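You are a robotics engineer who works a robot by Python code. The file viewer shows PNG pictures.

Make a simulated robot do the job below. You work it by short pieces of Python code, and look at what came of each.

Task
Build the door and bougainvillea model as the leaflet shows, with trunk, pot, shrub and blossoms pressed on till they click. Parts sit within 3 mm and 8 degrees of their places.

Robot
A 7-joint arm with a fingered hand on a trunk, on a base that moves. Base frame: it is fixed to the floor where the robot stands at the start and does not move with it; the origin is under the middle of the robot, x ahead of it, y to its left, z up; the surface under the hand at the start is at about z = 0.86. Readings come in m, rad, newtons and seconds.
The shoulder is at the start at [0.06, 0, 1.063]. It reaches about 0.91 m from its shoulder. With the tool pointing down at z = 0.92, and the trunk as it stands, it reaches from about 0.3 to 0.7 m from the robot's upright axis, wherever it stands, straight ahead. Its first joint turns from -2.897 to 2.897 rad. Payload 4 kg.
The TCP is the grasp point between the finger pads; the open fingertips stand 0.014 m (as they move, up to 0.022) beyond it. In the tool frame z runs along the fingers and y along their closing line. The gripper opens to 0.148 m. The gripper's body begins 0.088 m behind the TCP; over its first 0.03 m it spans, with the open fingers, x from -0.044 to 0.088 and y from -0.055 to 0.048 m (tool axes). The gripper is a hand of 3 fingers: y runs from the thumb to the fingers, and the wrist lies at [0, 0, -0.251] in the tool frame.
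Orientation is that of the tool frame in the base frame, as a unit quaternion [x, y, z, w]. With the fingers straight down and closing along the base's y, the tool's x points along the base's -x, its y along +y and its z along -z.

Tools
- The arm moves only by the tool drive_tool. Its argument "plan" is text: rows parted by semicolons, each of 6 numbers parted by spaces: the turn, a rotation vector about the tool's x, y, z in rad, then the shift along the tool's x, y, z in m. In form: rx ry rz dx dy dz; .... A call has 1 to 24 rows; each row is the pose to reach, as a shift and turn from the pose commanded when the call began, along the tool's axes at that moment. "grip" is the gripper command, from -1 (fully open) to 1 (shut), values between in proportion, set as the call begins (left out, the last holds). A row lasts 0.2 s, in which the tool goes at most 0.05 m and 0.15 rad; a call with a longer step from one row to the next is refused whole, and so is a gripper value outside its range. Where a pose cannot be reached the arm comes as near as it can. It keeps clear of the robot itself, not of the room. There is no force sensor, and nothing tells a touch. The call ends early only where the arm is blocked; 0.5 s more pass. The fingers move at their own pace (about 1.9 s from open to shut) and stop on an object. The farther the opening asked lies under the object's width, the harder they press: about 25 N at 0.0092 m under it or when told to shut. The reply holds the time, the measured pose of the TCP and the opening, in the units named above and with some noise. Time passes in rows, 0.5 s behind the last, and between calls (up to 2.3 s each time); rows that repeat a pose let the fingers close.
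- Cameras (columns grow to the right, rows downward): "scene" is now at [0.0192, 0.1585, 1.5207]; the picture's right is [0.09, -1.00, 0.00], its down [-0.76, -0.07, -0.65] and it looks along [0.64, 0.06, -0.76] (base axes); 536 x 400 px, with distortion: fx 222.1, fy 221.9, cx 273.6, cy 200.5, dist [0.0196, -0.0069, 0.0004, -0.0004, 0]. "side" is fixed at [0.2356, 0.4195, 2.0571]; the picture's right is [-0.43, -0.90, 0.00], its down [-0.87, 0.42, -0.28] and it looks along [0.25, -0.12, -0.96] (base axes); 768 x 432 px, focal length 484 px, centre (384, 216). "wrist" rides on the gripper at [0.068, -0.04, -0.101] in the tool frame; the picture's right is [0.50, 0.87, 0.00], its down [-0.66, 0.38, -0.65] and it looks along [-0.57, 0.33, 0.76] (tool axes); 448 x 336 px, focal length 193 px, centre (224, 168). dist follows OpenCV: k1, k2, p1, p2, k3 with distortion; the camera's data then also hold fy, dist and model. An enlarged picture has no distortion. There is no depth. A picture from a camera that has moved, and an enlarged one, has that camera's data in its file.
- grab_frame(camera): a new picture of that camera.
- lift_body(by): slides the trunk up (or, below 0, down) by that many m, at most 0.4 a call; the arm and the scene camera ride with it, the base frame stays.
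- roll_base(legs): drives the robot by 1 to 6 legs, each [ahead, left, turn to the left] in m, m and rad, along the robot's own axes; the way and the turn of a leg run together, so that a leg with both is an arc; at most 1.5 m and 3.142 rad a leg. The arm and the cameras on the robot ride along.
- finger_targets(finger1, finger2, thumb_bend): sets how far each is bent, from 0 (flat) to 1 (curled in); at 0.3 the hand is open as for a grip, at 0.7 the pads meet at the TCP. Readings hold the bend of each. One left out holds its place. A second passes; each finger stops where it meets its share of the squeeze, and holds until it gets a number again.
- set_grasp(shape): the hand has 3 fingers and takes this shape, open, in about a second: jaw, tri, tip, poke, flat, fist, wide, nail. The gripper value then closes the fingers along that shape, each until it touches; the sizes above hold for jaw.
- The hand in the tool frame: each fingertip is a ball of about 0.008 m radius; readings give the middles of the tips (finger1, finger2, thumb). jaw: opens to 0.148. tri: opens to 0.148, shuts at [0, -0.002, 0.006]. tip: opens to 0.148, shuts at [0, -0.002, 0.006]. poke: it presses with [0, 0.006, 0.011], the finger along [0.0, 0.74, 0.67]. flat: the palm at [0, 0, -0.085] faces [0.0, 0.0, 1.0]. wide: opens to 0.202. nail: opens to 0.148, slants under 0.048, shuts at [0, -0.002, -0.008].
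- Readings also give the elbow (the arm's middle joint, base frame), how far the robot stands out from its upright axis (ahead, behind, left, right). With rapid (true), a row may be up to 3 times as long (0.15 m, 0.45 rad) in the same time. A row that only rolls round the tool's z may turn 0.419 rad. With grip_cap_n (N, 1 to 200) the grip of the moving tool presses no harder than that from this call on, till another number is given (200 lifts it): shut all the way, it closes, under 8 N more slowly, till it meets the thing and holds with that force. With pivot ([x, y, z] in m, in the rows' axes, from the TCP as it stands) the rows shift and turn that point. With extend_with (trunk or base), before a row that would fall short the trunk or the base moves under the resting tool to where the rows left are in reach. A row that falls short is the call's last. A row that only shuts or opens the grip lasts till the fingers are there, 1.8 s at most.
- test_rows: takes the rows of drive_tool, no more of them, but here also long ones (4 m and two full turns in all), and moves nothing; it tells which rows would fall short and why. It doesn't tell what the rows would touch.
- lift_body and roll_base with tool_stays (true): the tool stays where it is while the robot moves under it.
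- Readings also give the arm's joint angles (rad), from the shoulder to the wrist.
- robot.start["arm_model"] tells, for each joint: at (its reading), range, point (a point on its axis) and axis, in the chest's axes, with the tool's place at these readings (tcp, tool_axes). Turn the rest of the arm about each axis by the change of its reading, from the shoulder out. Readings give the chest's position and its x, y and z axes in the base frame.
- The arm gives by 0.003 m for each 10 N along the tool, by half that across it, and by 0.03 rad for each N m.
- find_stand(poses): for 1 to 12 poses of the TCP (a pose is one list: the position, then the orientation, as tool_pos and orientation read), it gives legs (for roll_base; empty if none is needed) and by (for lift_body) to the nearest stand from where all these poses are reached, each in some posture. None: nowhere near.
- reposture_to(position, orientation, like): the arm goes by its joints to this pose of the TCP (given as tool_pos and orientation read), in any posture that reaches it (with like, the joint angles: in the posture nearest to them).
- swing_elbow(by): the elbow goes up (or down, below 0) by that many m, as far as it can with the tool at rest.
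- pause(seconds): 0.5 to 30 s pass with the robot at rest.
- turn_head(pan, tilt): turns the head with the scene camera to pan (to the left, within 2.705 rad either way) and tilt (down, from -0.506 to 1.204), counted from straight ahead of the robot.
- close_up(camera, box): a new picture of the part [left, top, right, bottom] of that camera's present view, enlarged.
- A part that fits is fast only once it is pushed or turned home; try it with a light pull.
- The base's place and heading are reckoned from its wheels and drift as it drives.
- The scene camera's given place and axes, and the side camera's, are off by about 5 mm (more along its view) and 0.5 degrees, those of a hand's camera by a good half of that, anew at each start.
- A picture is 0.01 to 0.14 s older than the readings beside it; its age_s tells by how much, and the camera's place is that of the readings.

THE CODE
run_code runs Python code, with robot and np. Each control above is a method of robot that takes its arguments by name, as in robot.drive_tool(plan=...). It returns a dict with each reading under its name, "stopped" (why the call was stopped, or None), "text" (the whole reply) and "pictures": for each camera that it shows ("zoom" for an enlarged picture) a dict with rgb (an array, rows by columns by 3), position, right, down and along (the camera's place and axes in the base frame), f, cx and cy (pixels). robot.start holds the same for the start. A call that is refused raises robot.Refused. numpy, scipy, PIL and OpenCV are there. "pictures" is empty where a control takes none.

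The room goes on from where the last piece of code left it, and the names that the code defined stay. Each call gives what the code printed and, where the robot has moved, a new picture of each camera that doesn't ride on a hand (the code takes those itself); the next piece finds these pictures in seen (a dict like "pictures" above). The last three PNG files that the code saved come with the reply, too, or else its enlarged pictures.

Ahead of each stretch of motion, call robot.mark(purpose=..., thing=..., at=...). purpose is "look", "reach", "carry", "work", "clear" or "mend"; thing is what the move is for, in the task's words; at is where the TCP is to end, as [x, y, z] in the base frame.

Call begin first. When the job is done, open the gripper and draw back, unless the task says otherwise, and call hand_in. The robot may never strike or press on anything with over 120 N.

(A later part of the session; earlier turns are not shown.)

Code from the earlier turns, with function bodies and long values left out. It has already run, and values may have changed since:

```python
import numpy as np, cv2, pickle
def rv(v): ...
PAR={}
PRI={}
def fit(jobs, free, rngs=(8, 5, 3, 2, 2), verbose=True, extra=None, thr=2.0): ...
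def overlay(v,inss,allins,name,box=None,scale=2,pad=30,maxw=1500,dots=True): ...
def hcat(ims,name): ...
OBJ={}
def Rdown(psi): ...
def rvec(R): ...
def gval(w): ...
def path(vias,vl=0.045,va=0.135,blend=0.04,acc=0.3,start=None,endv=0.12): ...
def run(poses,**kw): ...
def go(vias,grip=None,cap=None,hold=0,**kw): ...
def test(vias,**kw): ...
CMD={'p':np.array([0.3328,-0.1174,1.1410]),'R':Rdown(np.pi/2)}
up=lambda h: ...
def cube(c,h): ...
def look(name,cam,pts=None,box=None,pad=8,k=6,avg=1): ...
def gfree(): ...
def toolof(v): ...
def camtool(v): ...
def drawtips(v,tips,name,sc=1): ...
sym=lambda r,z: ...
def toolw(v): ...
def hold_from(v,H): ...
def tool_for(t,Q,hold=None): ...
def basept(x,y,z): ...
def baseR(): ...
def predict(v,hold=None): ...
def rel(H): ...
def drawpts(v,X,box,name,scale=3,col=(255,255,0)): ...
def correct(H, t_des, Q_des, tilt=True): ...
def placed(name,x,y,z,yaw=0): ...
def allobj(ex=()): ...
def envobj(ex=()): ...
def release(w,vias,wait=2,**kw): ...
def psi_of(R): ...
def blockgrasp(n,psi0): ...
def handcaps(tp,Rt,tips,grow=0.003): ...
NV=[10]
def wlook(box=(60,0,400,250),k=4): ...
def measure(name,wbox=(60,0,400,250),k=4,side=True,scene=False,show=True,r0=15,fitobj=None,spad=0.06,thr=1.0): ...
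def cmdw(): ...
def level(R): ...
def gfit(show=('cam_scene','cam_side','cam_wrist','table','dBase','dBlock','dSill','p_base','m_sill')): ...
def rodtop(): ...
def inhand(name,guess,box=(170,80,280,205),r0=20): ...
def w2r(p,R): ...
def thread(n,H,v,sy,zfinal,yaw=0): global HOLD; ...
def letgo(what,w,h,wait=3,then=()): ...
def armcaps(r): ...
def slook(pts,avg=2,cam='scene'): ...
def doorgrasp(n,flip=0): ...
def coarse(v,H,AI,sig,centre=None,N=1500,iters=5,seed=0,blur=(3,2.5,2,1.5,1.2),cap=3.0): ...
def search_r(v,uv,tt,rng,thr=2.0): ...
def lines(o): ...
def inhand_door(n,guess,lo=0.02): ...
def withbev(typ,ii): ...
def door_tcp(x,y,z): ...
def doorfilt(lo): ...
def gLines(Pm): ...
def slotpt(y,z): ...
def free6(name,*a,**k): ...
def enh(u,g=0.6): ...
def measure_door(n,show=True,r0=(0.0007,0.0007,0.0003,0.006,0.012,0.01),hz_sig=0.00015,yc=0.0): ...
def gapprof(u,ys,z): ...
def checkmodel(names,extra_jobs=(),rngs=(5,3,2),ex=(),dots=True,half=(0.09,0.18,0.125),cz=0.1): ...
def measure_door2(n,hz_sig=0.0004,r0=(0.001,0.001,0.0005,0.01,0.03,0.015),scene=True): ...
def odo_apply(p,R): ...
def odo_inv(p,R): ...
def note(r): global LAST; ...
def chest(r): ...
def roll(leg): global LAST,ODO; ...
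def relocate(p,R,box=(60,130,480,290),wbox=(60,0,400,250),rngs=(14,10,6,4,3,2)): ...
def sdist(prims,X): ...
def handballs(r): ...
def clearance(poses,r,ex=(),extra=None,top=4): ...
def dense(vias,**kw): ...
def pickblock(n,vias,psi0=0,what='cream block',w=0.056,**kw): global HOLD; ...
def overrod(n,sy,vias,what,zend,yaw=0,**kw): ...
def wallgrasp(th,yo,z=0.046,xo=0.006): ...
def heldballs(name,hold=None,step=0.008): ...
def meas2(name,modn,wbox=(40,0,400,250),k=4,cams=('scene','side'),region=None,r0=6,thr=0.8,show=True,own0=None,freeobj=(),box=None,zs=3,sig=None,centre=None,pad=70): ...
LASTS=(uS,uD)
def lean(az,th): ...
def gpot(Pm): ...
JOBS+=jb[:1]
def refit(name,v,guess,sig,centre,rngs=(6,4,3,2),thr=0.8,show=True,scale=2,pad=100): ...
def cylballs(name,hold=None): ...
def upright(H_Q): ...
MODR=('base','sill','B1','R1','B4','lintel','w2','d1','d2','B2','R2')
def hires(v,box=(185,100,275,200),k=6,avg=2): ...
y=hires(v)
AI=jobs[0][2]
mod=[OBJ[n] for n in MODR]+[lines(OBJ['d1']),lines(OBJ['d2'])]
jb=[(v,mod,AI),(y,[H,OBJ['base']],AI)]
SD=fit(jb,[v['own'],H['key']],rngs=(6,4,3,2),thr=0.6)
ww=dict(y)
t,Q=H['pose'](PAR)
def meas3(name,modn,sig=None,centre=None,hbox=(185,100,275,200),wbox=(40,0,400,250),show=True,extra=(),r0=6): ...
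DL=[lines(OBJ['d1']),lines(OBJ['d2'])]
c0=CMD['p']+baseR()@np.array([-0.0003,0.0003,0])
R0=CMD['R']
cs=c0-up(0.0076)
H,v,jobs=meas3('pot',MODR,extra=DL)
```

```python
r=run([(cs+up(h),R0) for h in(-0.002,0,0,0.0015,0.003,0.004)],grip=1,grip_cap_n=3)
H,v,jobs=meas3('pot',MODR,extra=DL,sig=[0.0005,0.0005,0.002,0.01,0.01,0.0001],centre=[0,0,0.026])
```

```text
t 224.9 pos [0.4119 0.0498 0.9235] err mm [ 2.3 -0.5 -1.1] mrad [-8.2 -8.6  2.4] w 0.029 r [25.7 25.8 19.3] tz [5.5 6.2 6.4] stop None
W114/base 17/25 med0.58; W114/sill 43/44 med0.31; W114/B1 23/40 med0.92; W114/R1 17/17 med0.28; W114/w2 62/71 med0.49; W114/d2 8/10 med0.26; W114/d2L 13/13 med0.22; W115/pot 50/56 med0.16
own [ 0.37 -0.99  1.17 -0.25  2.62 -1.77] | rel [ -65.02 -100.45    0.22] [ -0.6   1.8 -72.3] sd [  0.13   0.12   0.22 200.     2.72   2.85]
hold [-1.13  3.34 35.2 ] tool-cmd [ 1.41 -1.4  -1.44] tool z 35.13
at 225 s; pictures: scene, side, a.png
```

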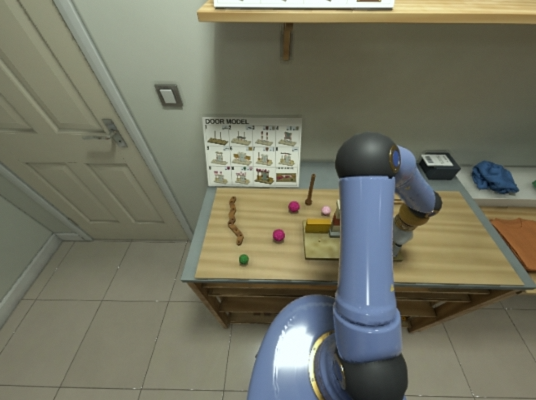

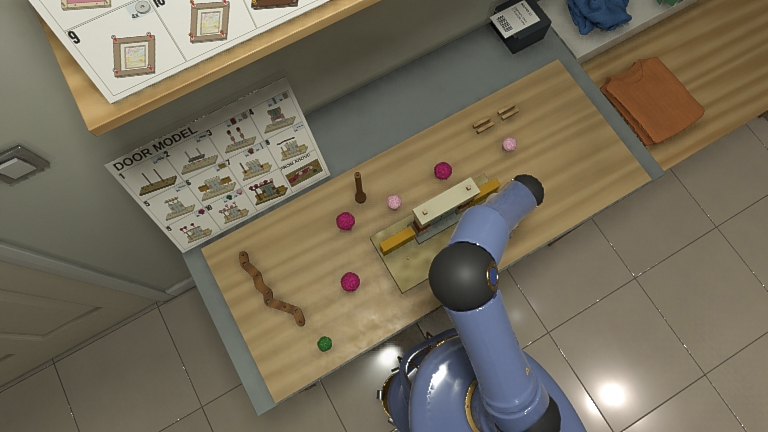

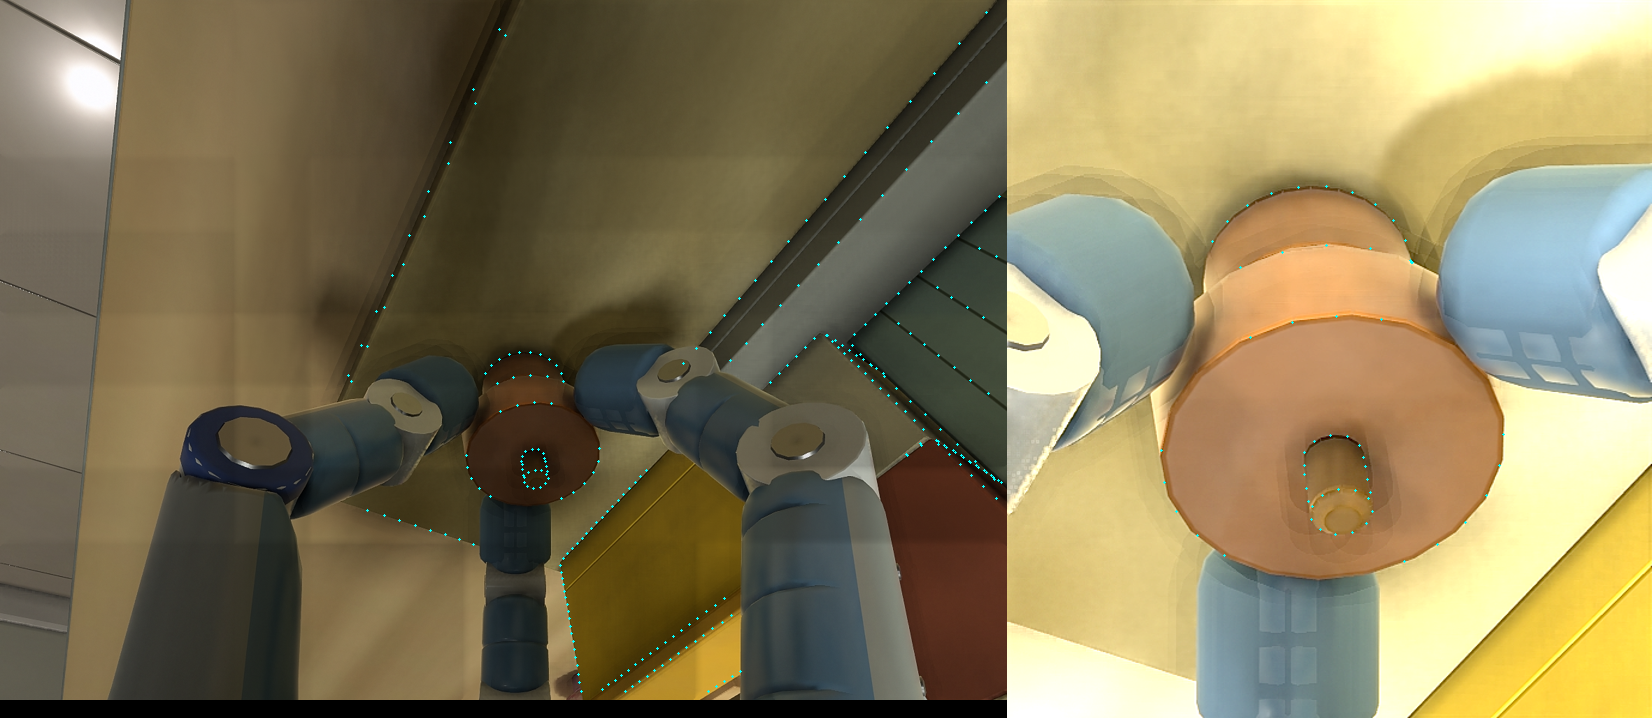

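```python
placed('pot',-0.065,-0.1002,0)
B=baseR()
for dpsi in np.radians([20,40,60,80]):
    R=Rdown(0.074+dpsi);p=basept(-0.0441,0.115,0.116)
    print(round(np.degrees(dpsi)),end=' ');a=clearance([(p+up(h),R) for h in(-0.005,0,0.02,0.04,0.06)],0.036,ex=['trunk'],top=2)
RT=Rdown(0.074+np.radians(55))
t,Q=OBJ['trunk']['pose'](PAR)
pg=t+up(0.116)-RT@np.array([0,0.002,0])-np.array([0.0025,-0.001,-0.0015])
c=CMD['p'].copy();R=CMD['R'].copy()
v1=[(c+np.array([-0.012,-0.002,0.06]),R)]
v2=[(np.array([0.385,0.06,1.09]),Rdown(0.2)),(np.array([0.47,0.18,1.11]),Rdown(0.6)),(pg+up(0.10),RT),(pg,RT)]
clearance(dense(v1+v2),0.038,top=8);test(v1+v2)
```

```text
20 clearance mm: [(-9.6, 'lintel', 0), (-3.1, 'B3', 0)]
40 clearance mm: [(8.2, 'lintel', 0), (13.6, 'B3', 0)]
60 clearance mm: [(28.4, 'lintel', 0), (30.8, 'w1', 0)]
80 clearance mm: [(20.4, 'lintel', 3), (27.3, 'B3', 2)]
clearance mm: [(6.5, 'pot', 0), (17.1, 'trunk', 66), (19.4, 'lintel', 0), (20.5, 'R1', 0), (22.8, 'B4', 1), (25.0, 'base', 29), (25.9, 'sill', 0), (26.6, 'B1', 0)]
every row is in reach
fingertips at the last pose, as now bent (base frame): [[0.61, 0.319, 0.977], [0.648, 0.296, 0.977], [0.612, 0.28, 0.977]]
at 225 s; pictures: scene, side
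```

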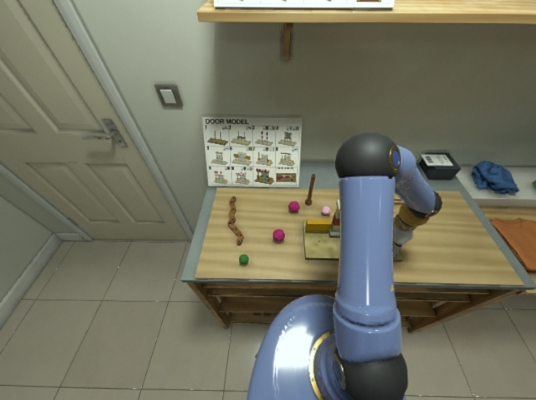

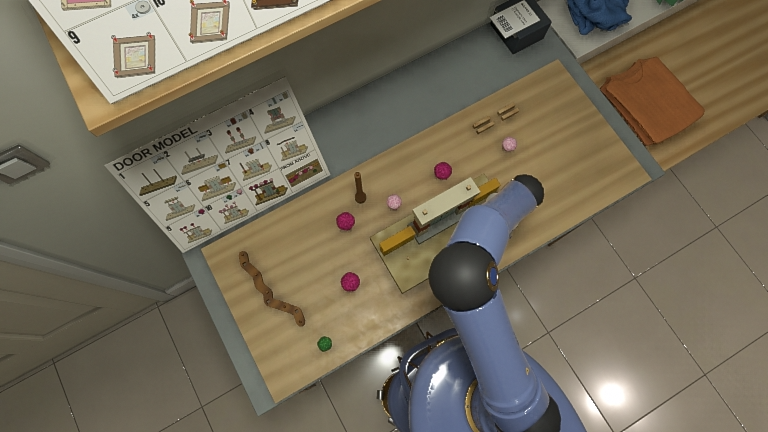

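```python
RT=Rdown(0.074+np.radians(62))
pg=t+up(0.116)-RT@np.array([0,0.002,0])-np.array([0.0025,-0.001,-0.0015])
v1=[(c+np.array([-0.004,-0.001,0.03]),R),(c+np.array([-0.015,-0.002,0.08]),R)]
v2=[(np.array([0.385,0.07,1.10]),Rdown(0.2)),(np.array([0.47,0.18,1.115]),Rdown(0.6)),(pg+up(0.10),RT),(pg,RT)]
clearance(dense(v1+v2),0.038,top=8)
robot.mark(purpose='clear',thing='pot',at=[float(x) for x in v1[-1][0]])
r=run([(c,R)]*2+path(v1,endv=0.8),grip=gval(0.06))
robot.mark(purpose='reach',thing='trunk',at=[float(x) for x in pg])
r=go(v2)
w=wlook((140,20,310,300),k=5);AI=allobj();o=OBJ['trunk']
PRI[w['own']][1][:]=[0.002]*3+[0.002]*3
SD=fit([(w,[o],AI)],[w['own']],rngs=(24,16,10,5,3),thr=0.8)
HOLD=hold_from(w,o)
print(PAR[w['own']]*1e3,'shaft in tool',(HOLD[0]+HOLD[1]@up(0.11))*1e3)
ww=dict(w);ww['rgb']=enh(w,0.8);overlay(ww,[o],AI,'a.png',box=[0,0,w['rgb'].shape[1],w['rgb'].shape[0]],scale=0.9)
```

```text
clearance mm: [(6.7, 'pot', 0), (17.2, 'trunk', 67), (19.0, 'lintel', 0), (20.0, 'R1', 0), (21.8, 'B4', 1), (25.6, 'sill', 0), (26.1, 'B1', 0), (26.1, 'base', 0)]
t 227.6 pos [0.3943 0.0491 1.005 ] err mm [-0.3  0.9  0.4] mrad [-10.9 -11.6   2.3] w 0.06 r [38.1 37.7 37.9] tz [6.  6.8 5.8] stop None
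t 231.2 pos [0.6176 0.3015 0.9826] err mm [ 0.9  0.9 -1.1] mrad [-8.7 -2.3 -6.2] w 0.0599 r [38.1 37.7 37.9] tz [6.  6.8 5.8] stop None
W116/trunk 100/123 med0.27
[-0.6808  0.7453 -0.0428 -0.6317  0.593   0.0002] shaft in tool [-0.8794  1.2146  5.6774]
at 231 s; pictures: scene, side, a.png
```

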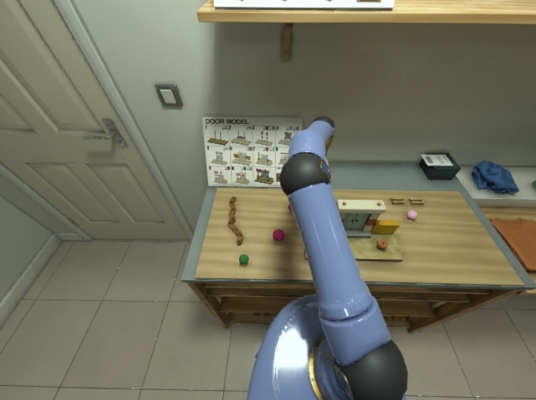

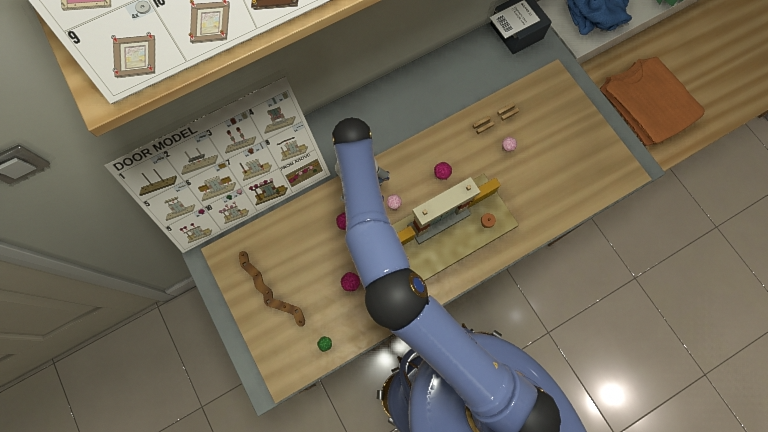

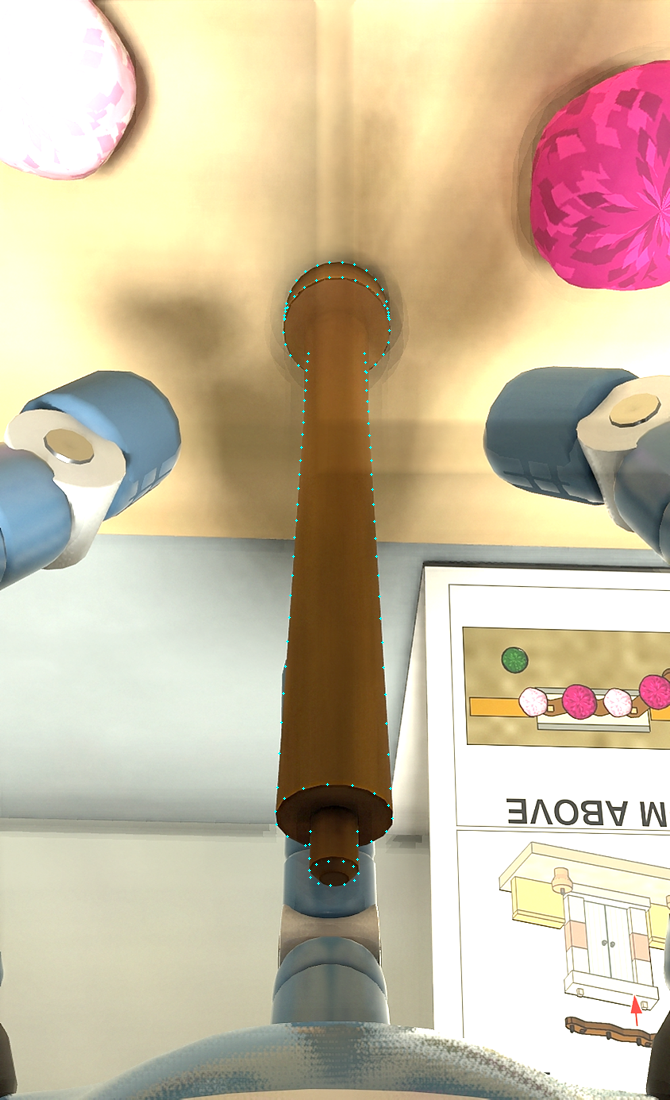

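```python
wt=w
ua,ub=checkmodel(['pot','w1','w2'],half=(0.09,0.18,0.06),cz=0.04)
jb=[(x,[o],allobj()) for x in (wt,LASTS[0],LASTS[1])]
SD=fit(jb,[wt['own'],'dTrunk','p_trunk'],rngs=(5,3,2),thr=0.7);print(PAR['dTrunk']*1e3,SD['dTrunk']*1e3)
JOBS+=jb[:1];HOLD=hold_from(wt,o);s=(HOLD[0]+HOLD[1]@up(0.11));print(s*1e3)
c=CMD['p']+CMD['R']@np.array([s[0],s[1]-0.002,0]);R=CMD['R']
r=run([(c,R)]*8,grip=1,grip_cap_n=24)
v=wlook((150,60,300,260),k=5)
HOLD,H=refit('trunk',v,o['pose'](PAR),[0.002,0.002,0.001,0.02,0.02,0.0001],[0,0,0.11],show=False)
ww=dict(v);ww['rgb']=enh(v,0.8);overlay(ww,[H],allobj(['trunk'])+[H],'c.png',box=[0,0,750,1000],scale=1)
```

```text
m_pot [-65.1 -99.9   0.8   0.   -1.3  -3.1] sd [  0.2   0.2   0.4 100.    5.5   6.6]
m_w1 [ -0.3 121.3  -0.    4.2  -4.2  -2.4] sd [ 0.6  0.3  1.  15.3  6.   3.7]
m_w2 [   0.1 -120.3    0.6   -0.5   -0.7   -1.5] sd [0.2 0.3 0.4 1.5 3.9 1.5]
base moved [ 0.04 -0.06  0.45] own [ 0.23 -0.13 -0.03 -0.41 -0.63  0.15]
W116/trunk 109/123 med0.23; SC86/trunk 118/126 med0.19; SI86/trunk 119/128 med0.17
[ 14.8809  12.3151   7.4637   7.403  165.3098   2.9704   7.2012] [0.0515 0.3051 0.0646 0.0418 0.2458 0.046  0.1057]
[-0.9699  1.2685  6.0293]
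t 233.2 pos [0.6187 0.2993 0.9825] err mm [ 1.4 -0.4 -1.2] mrad [-8.6 -2.3 -8.2] w 0.0096 r [15.4 13.  12.4] tz [5.7 7.3 5.4] stop None
W119/trunk 94/110 med0.22
score 1.2975300407981143 pose [619.4171 302.3206 866.9673   0.0637  19.0654 -16.7622] sd [  0.0857   0.052    0.1803 199.996    0.3896   1.348 ] hold [  1.0942   3.5299 115.7422] centre [1.2827 0.2142 5.7923] axis in tool [ 0.0017 -0.0301 -0.9995]
at 233 s; pictures: scene, side, a.png, b.png, c.png
```

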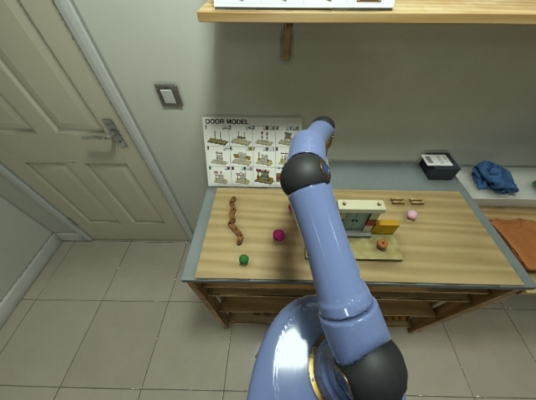

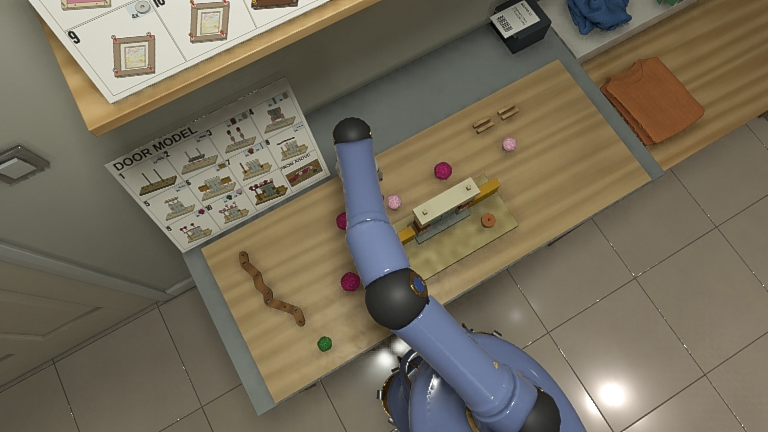

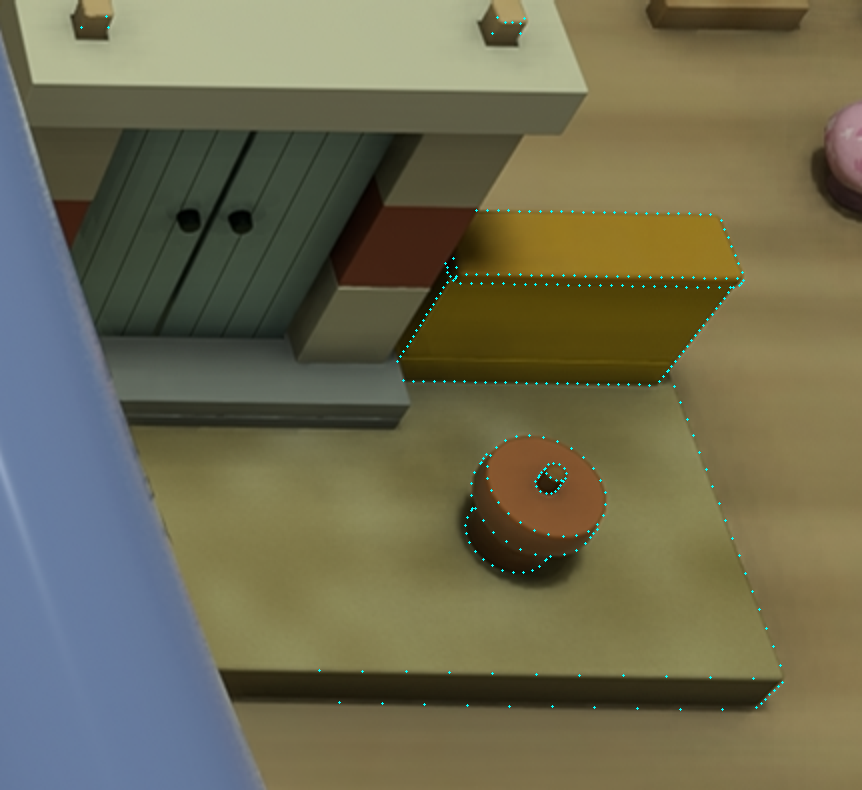

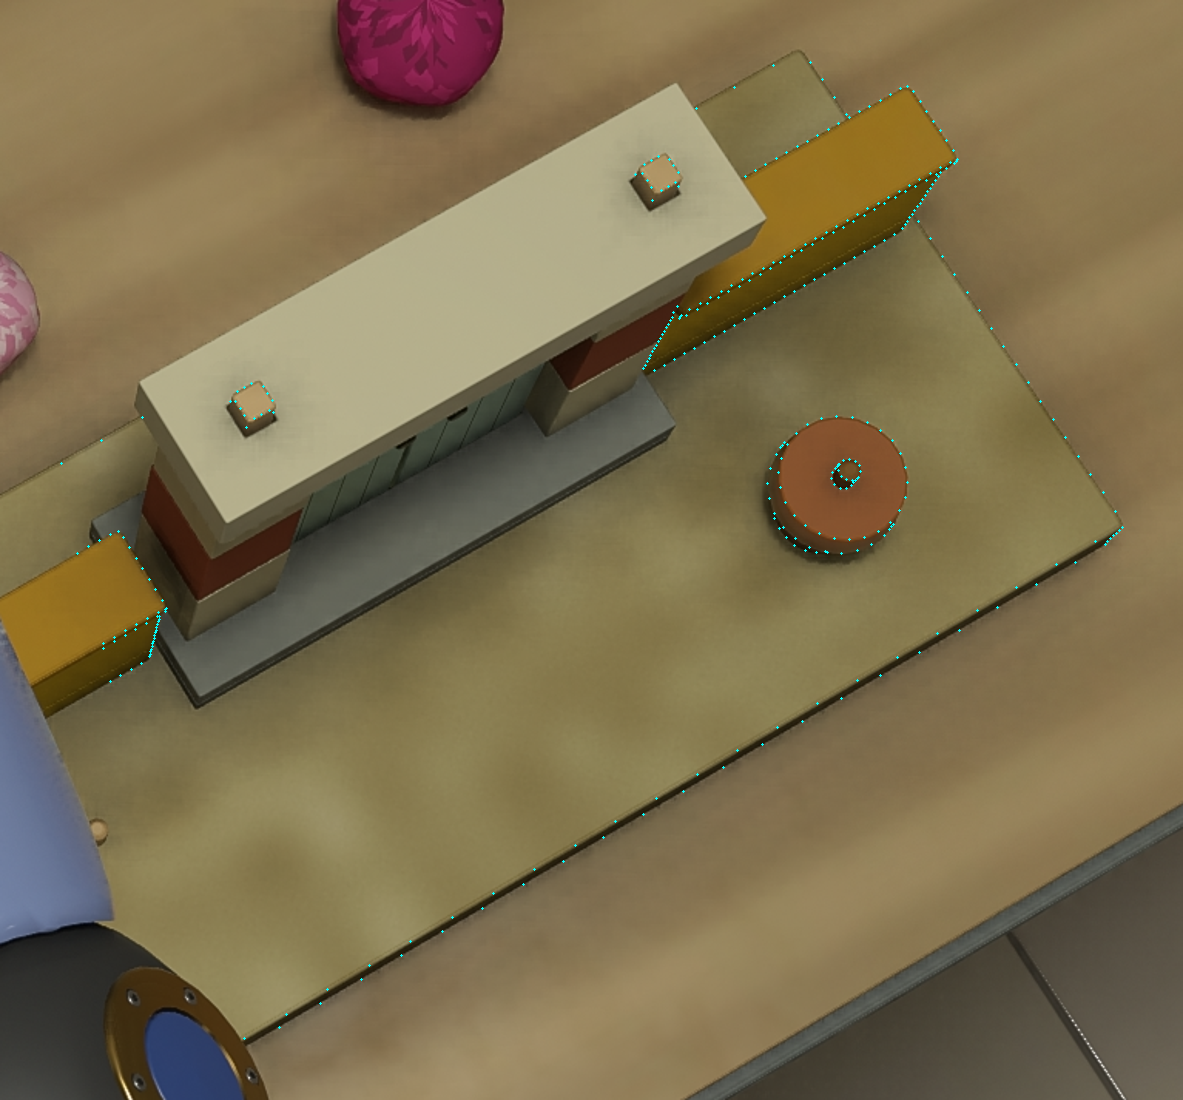

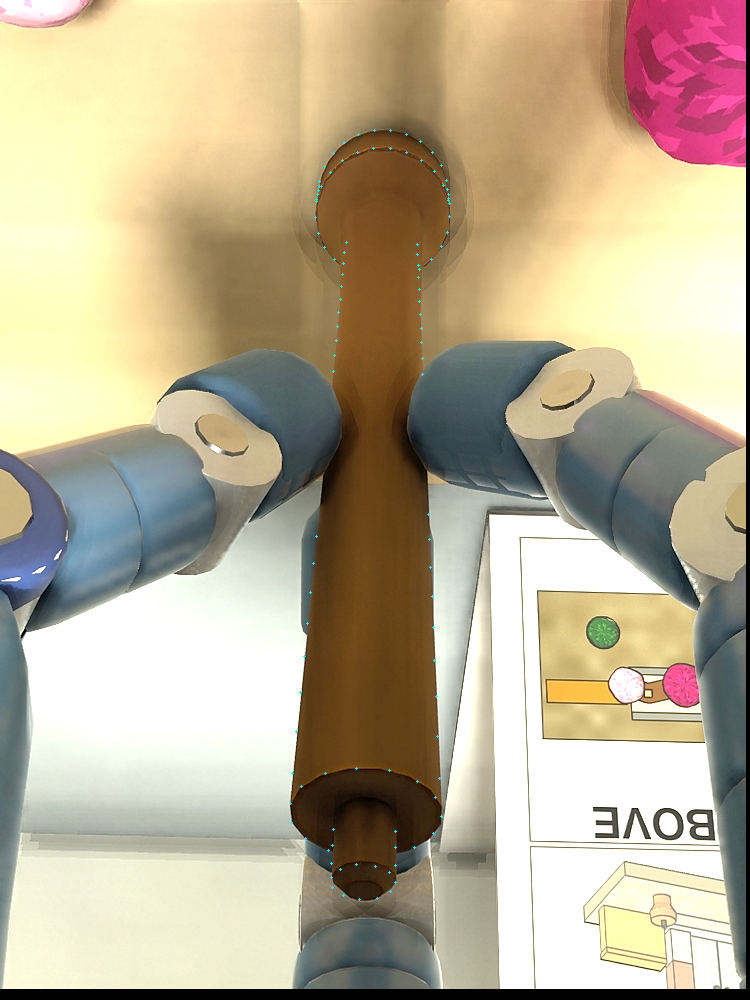

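```python
PAR['p_base']-=np.array([0.04,-0.06,0.45])*1e-3
PAR['m_pot'][:]=[-0.065,-0.1001,0.0002,0,0,0];PAR['m_w2'][:]=[0,-0.1207,0,0,0,0];PAR['m_w1'][:]=[-0.0003,0.121,0,0,0,0]
c=CMD['p'].copy();R=CMD['R'].copy()
BIAS=np.array([0.002,-0.0008,-0.0012])
ph,Rh=tool_for(basept(-0.0441,0.115,0.020),upright(R@HOLD[1]));ph=ph-BIAS
Rh=rv(np.array([0.008,0.005,0]))@Rh
vias=[(c+np.array([-0.03,0.002,0.115]),R),(ph+np.array([0.0,0.015,0.075]),Rh),(ph,Rh)]
out=clearance(dense(vias),0.014,ex=['trunk'],extra=cylballs('trunk'),top=6);test(vias)
assert out[1][0]>10
robot.mark(purpose='carry',thing='trunk',at=[float(x) for x in ph-up(0.02)])
r=run([(c+up(0.002),R)]+path(vias,start=(c+up(0.002),R)))
MODL=('base','sill','B2','R2','B3','lintel','w1','d1','d2')
REGT=cube(basept(-0.04,0.09,0.09),(0.06,0.08,0.11))
H,v,jobs=meas2('trunk',MODL,wbox=(40,0,400,280),region=REGT,sig=[0.001,0.001,0.001,0.02,0.02,0.0001],centre=[0,0,0.11],zs=3)
```

```text
clearance mm: [(13.5, 'base', 42), (18.5, 'w1', 36), (30.0, 'M1', 3), (30.6, 'lintel', 42), (31.7, 'sill', 42), (37.1, 'B3', 42)]
every row is in reach
fingertips at the last pose, as now bent (base frame): [[0.417, 0.275, 1.018], [0.439, 0.265, 1.017], [0.421, 0.251, 1.018]]
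t 235.9 pos [0.4203 0.266  1.0229] err mm [-0.6  0.6 -2.1] mrad [-4.9 -5.6 -1.9] w 0.0121 r [13.9 11.3 12. ] tz [5.5 5.6 4.2] stop None
W120/base 56/65 med0.55; W120/sill 110/111 med0.16; W120/B2 54/56 med0.36; W120/R2 16/18 med0.53; W120/B3 11/11 med0.18; W120/lintel 34/46 med0.42; W120/w1 45/53 med0.65; W120/d1 22/22 med0.46; W120/d2 42/42 med0.20; W120/trunk 93/109 med0.17; SC121/base 15/15 med0.38; SC121/lintel 11/11 med0.05; SI122/base 67/68 med0.61; SI122/sill 40/40 med0.19; SI122/lintel 37/38 med0.23; SI122/w1 78/90 med0.57; SI122/d2 8/8 med0.16
own [ 0.64  1.02  0.24  0.5  -1.39  2.33] | rel [-48.12 112.36  21.57] [-41.4  23.4 -68.3] sd [  0.11   0.08   0.23 200.     0.66   1.88]
hold [  1.82  -1.48 113.95] tool-cmd [ 0.6   0.53 -1.57]
at 236 s; pictures: scene, side, a.png, b.png
```

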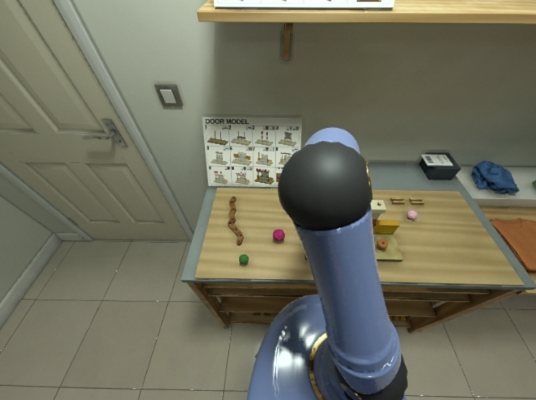

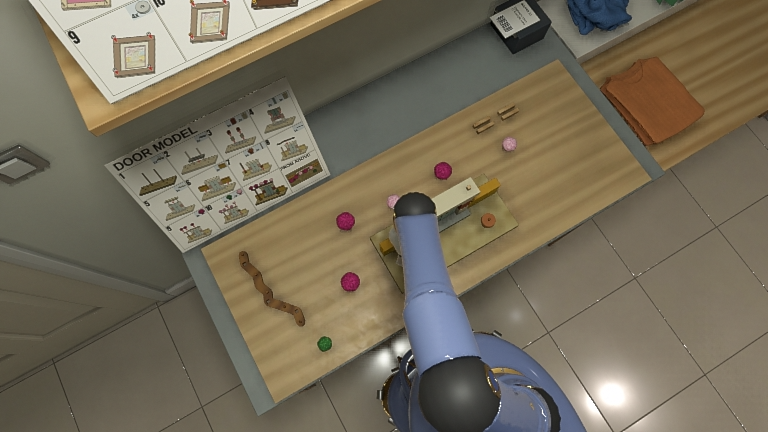

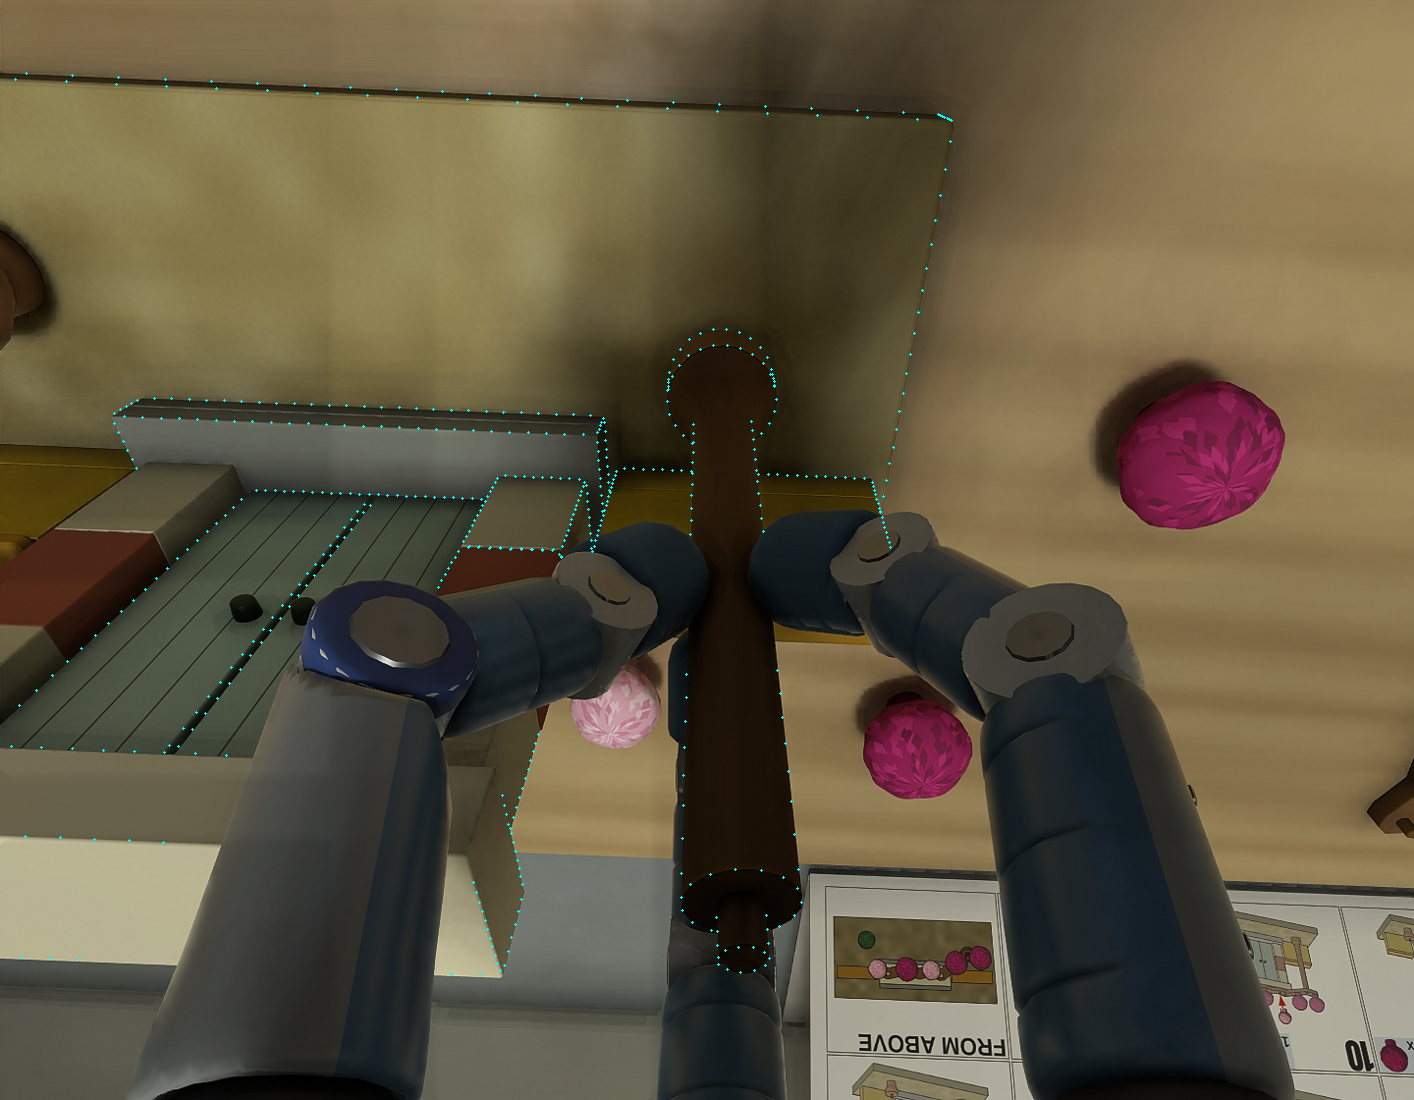

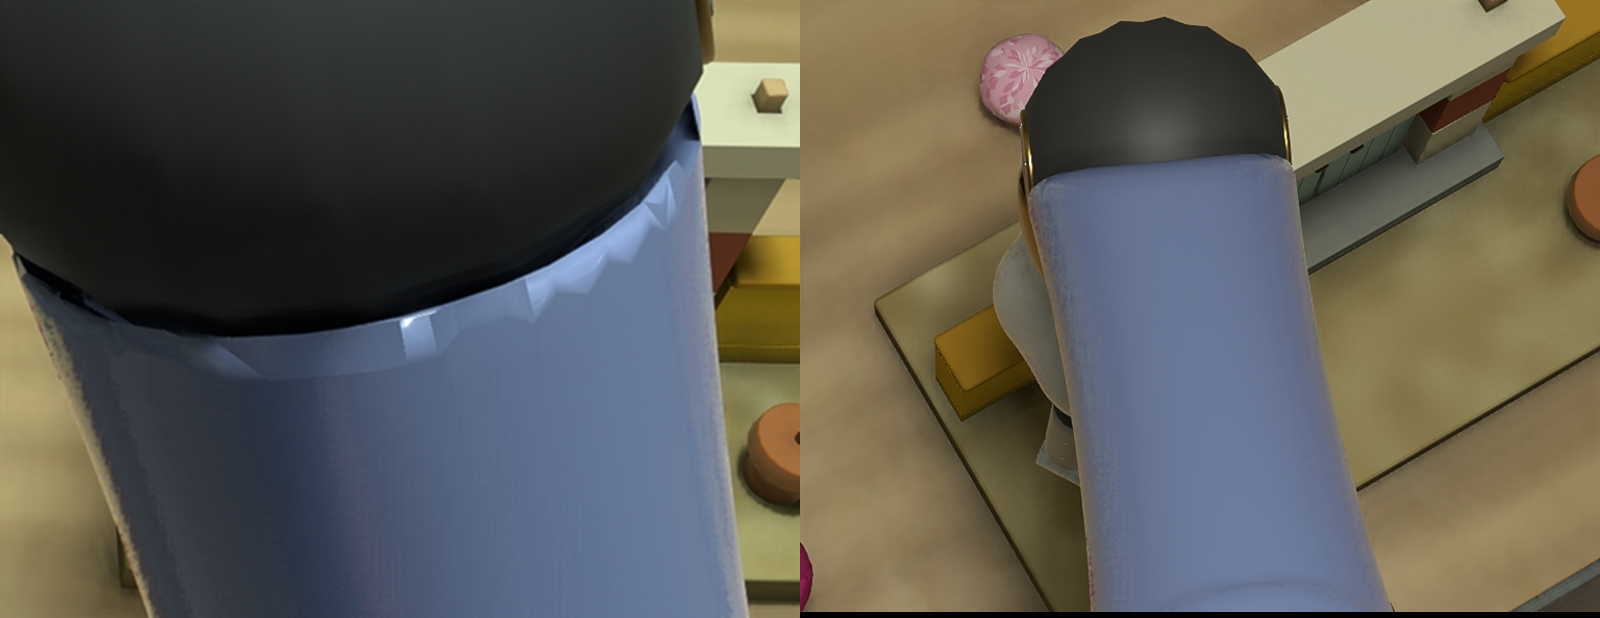

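```python
HOLD=hold_from(v,H);t,Q=H['pose'](PAR)
c0,R0=correct(H,basept(-0.0441,0.115,0.0155),upright(Q));print((c0-CMD['p'])*1e3,rvec(R0@CMD['R'].T)*1e3)
clearance([(c0-up(h),R0) for h in(0,0.0155,0.021)],0.012,ex=['trunk']);clearance([(c0-up(h),R0) for h in(0.0155,0,-0.02,-0.04)],0.036,ex=['trunk'])
r=run([(c0+up(0.002),R0),(c0,R0)])
MODL2=MODL+('B1','R1','B4','w2')
H,v,jobs=meas3('trunk',MODL2,extra=DL,hbox=(185,70,265,260),wbox=(20,0,400,280))
```

```text
[ 1.2983 -1.9548 -6.0001] [ 42.2676 -21.7687   0.    ]
clearance mm: [(26.9, 'lintel', 2), (32.4, 'B3', 2), (33.5, 'base', 2), (34.4, 'w1', 2)]
clearance mm: [(27.5, 'lintel', 0), (33.8, 'B3', 0), (35.1, 'R2', 0), (35.5, 'w1', 0)]
t 236.8 pos [0.4222 0.265  1.0185] err mm [ 0.1  1.6 -0.5] mrad [-11.3  -7.6  -4.3] w 0.0121 r [13.9 11.3 12. ] tz [5.5 5.6 4.2] stop None
W123/base 61/65 med0.55; W123/sill 108/113 med0.26; W123/B2 52/56 med0.31; W123/R2 8/18 med0.50; W123/B3 12/12 med0.20; W123/lintel 43/59 med0.54; W123/w1 46/53 med0.64; W123/d1 22/22 med0.68; W123/d2 44/44 med0.35; W123/B1 52/54 med0.28; W123/R1 42/47 med0.52; W123/B4 15/18 med0.26; W123/w2 41/44 med0.50; W123/d1L 37/42 med0.11; W123/d2L 67/69 med0.21; W124/trunk 89/109 med0.20
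own [ 0.82  0.05 -0.16 -0.36 -1.2  -0.44] | rel [-43.96 114.26  16.17] [ -4.8  -1.3 -69.1] sd [  0.08   0.06   0.16 200.     0.48   1.29]
hold [  1.85  -1.56 113.82] tool-cmd [ 0.81  0.4  -0.99] tool z 130.0
at 237 s; pictures: scene, side, a.png
```

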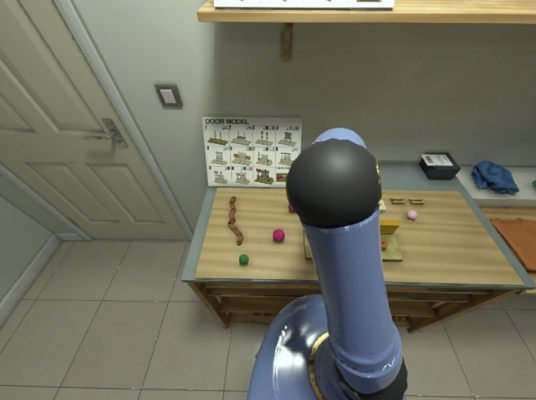

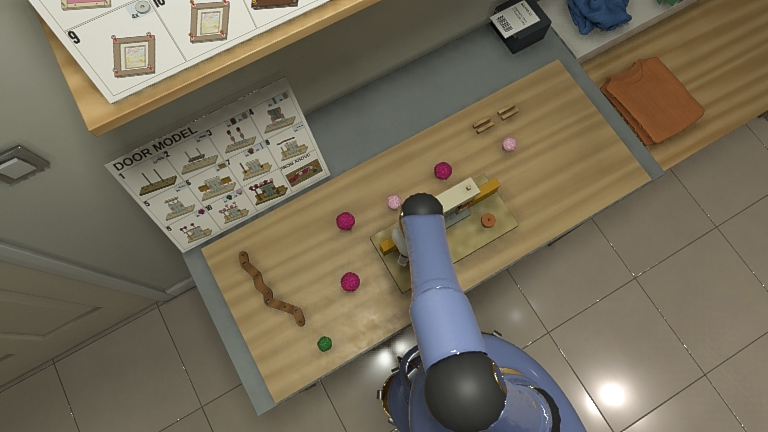

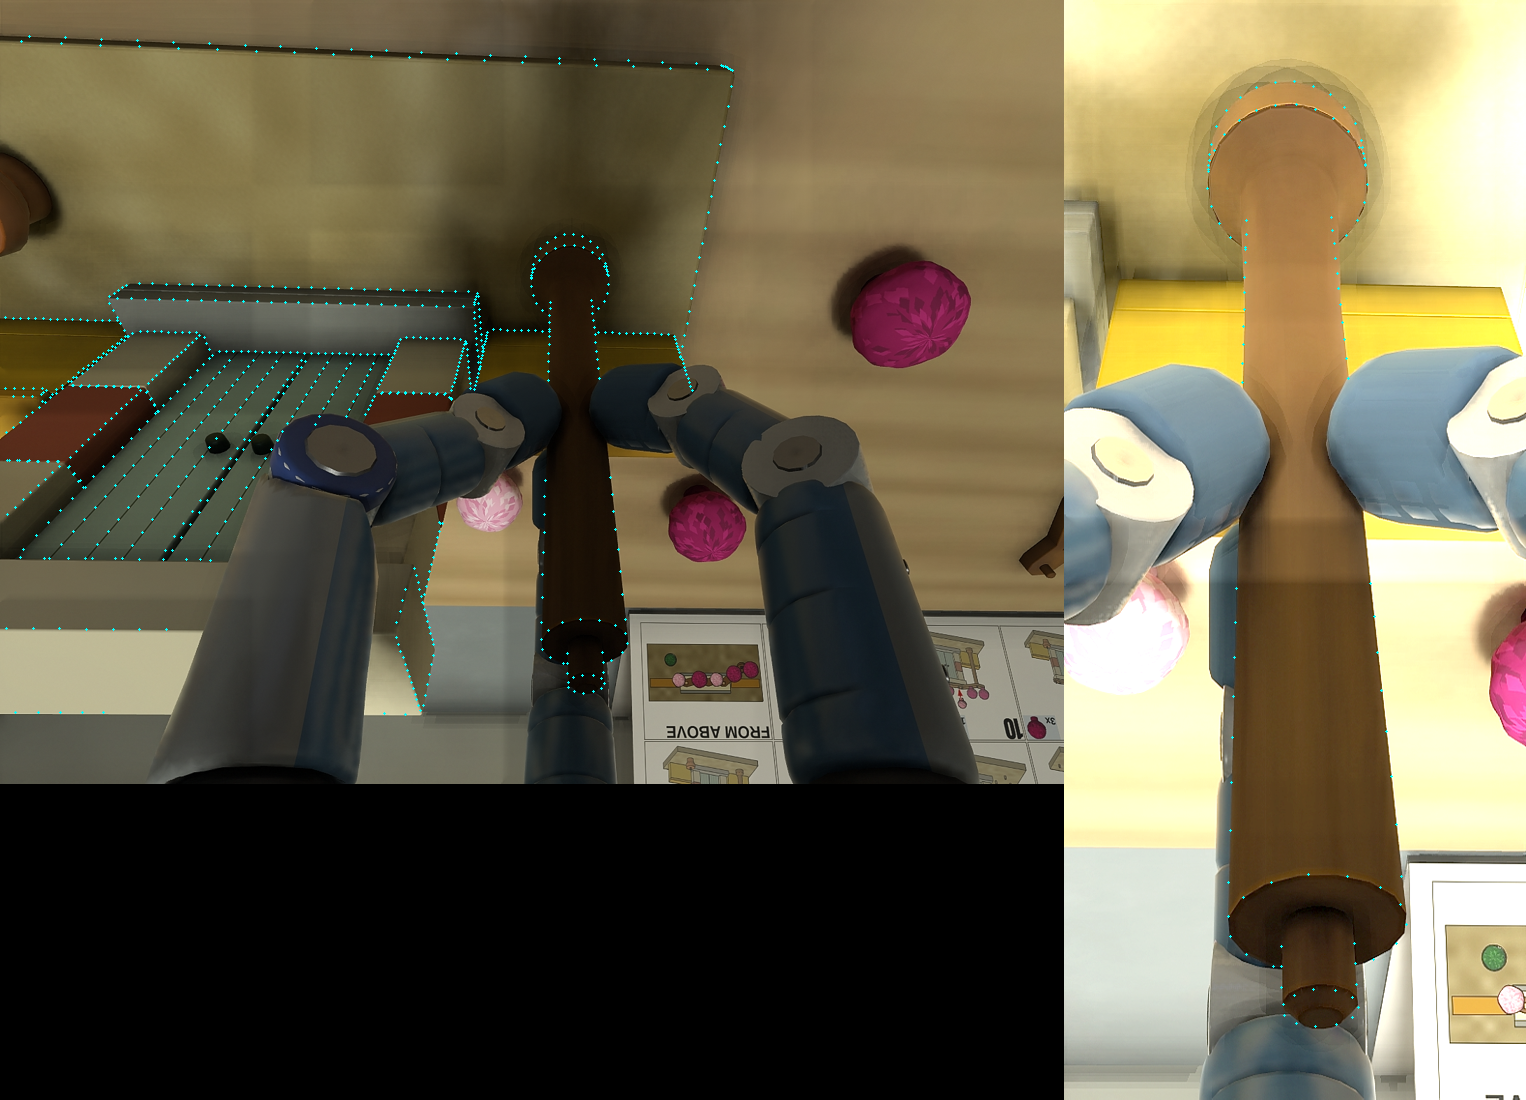

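```python
HOLD=hold_from(v,H);t,Q=H['pose'](PAR)
c0,R0=correct(H,basept(-0.0441,0.115,0.016),upright(Q))
r=run([(c0-up(h),R0) for h in(0.001,0.003,0.0055,0.009)])
H,v,jobs=meas3('trunk',MODL2,extra=DL,hbox=(185,70,265,260),wbox=(20,0,400,280))
```

```text
t 238.1 pos [0.4249 0.2639 1.0088] err mm [ 2.8  0.3 -1. ] mrad [-8.9 -4.4 -4.2] w 0.0121 r [13.9 11.3 12. ] tz [5.5 5.6 4.2] stop None
W125/base 60/62 med0.50; W125/sill 109/113 med0.23; W125/B2 50/51 med0.31; W125/R2 11/16 med0.38; W125/B3 14/14 med0.11; W125/lintel 36/56 med0.63; W125/w1 39/50 med0.62; W125/d1 19/22 med0.87; W125/d2 43/43 med0.34; W125/B1 53/54 med0.28; W125/R1 30/39 med0.49; W125/B4 9/11 med0.32; W125/w2 31/35 med0.61; W125/d1L 34/38 med0.14; W125/d2L 67/69 med0.15; W126/trunk 91/109 med0.26
own [-1.24  0.7   0.77 -0.04 -0.62 -0.36] | rel [-43.99 115.14   6.87] [  2.3   8.9 -69.8] sd [  0.08   0.06   0.16 200.     0.48   1.35]
hold [  2.77  -2.08 113.73] tool-cmd [ 1.98  0.29 -1.19] tool z 120.63
at 238 s; pictures: scene, side, a.png
```

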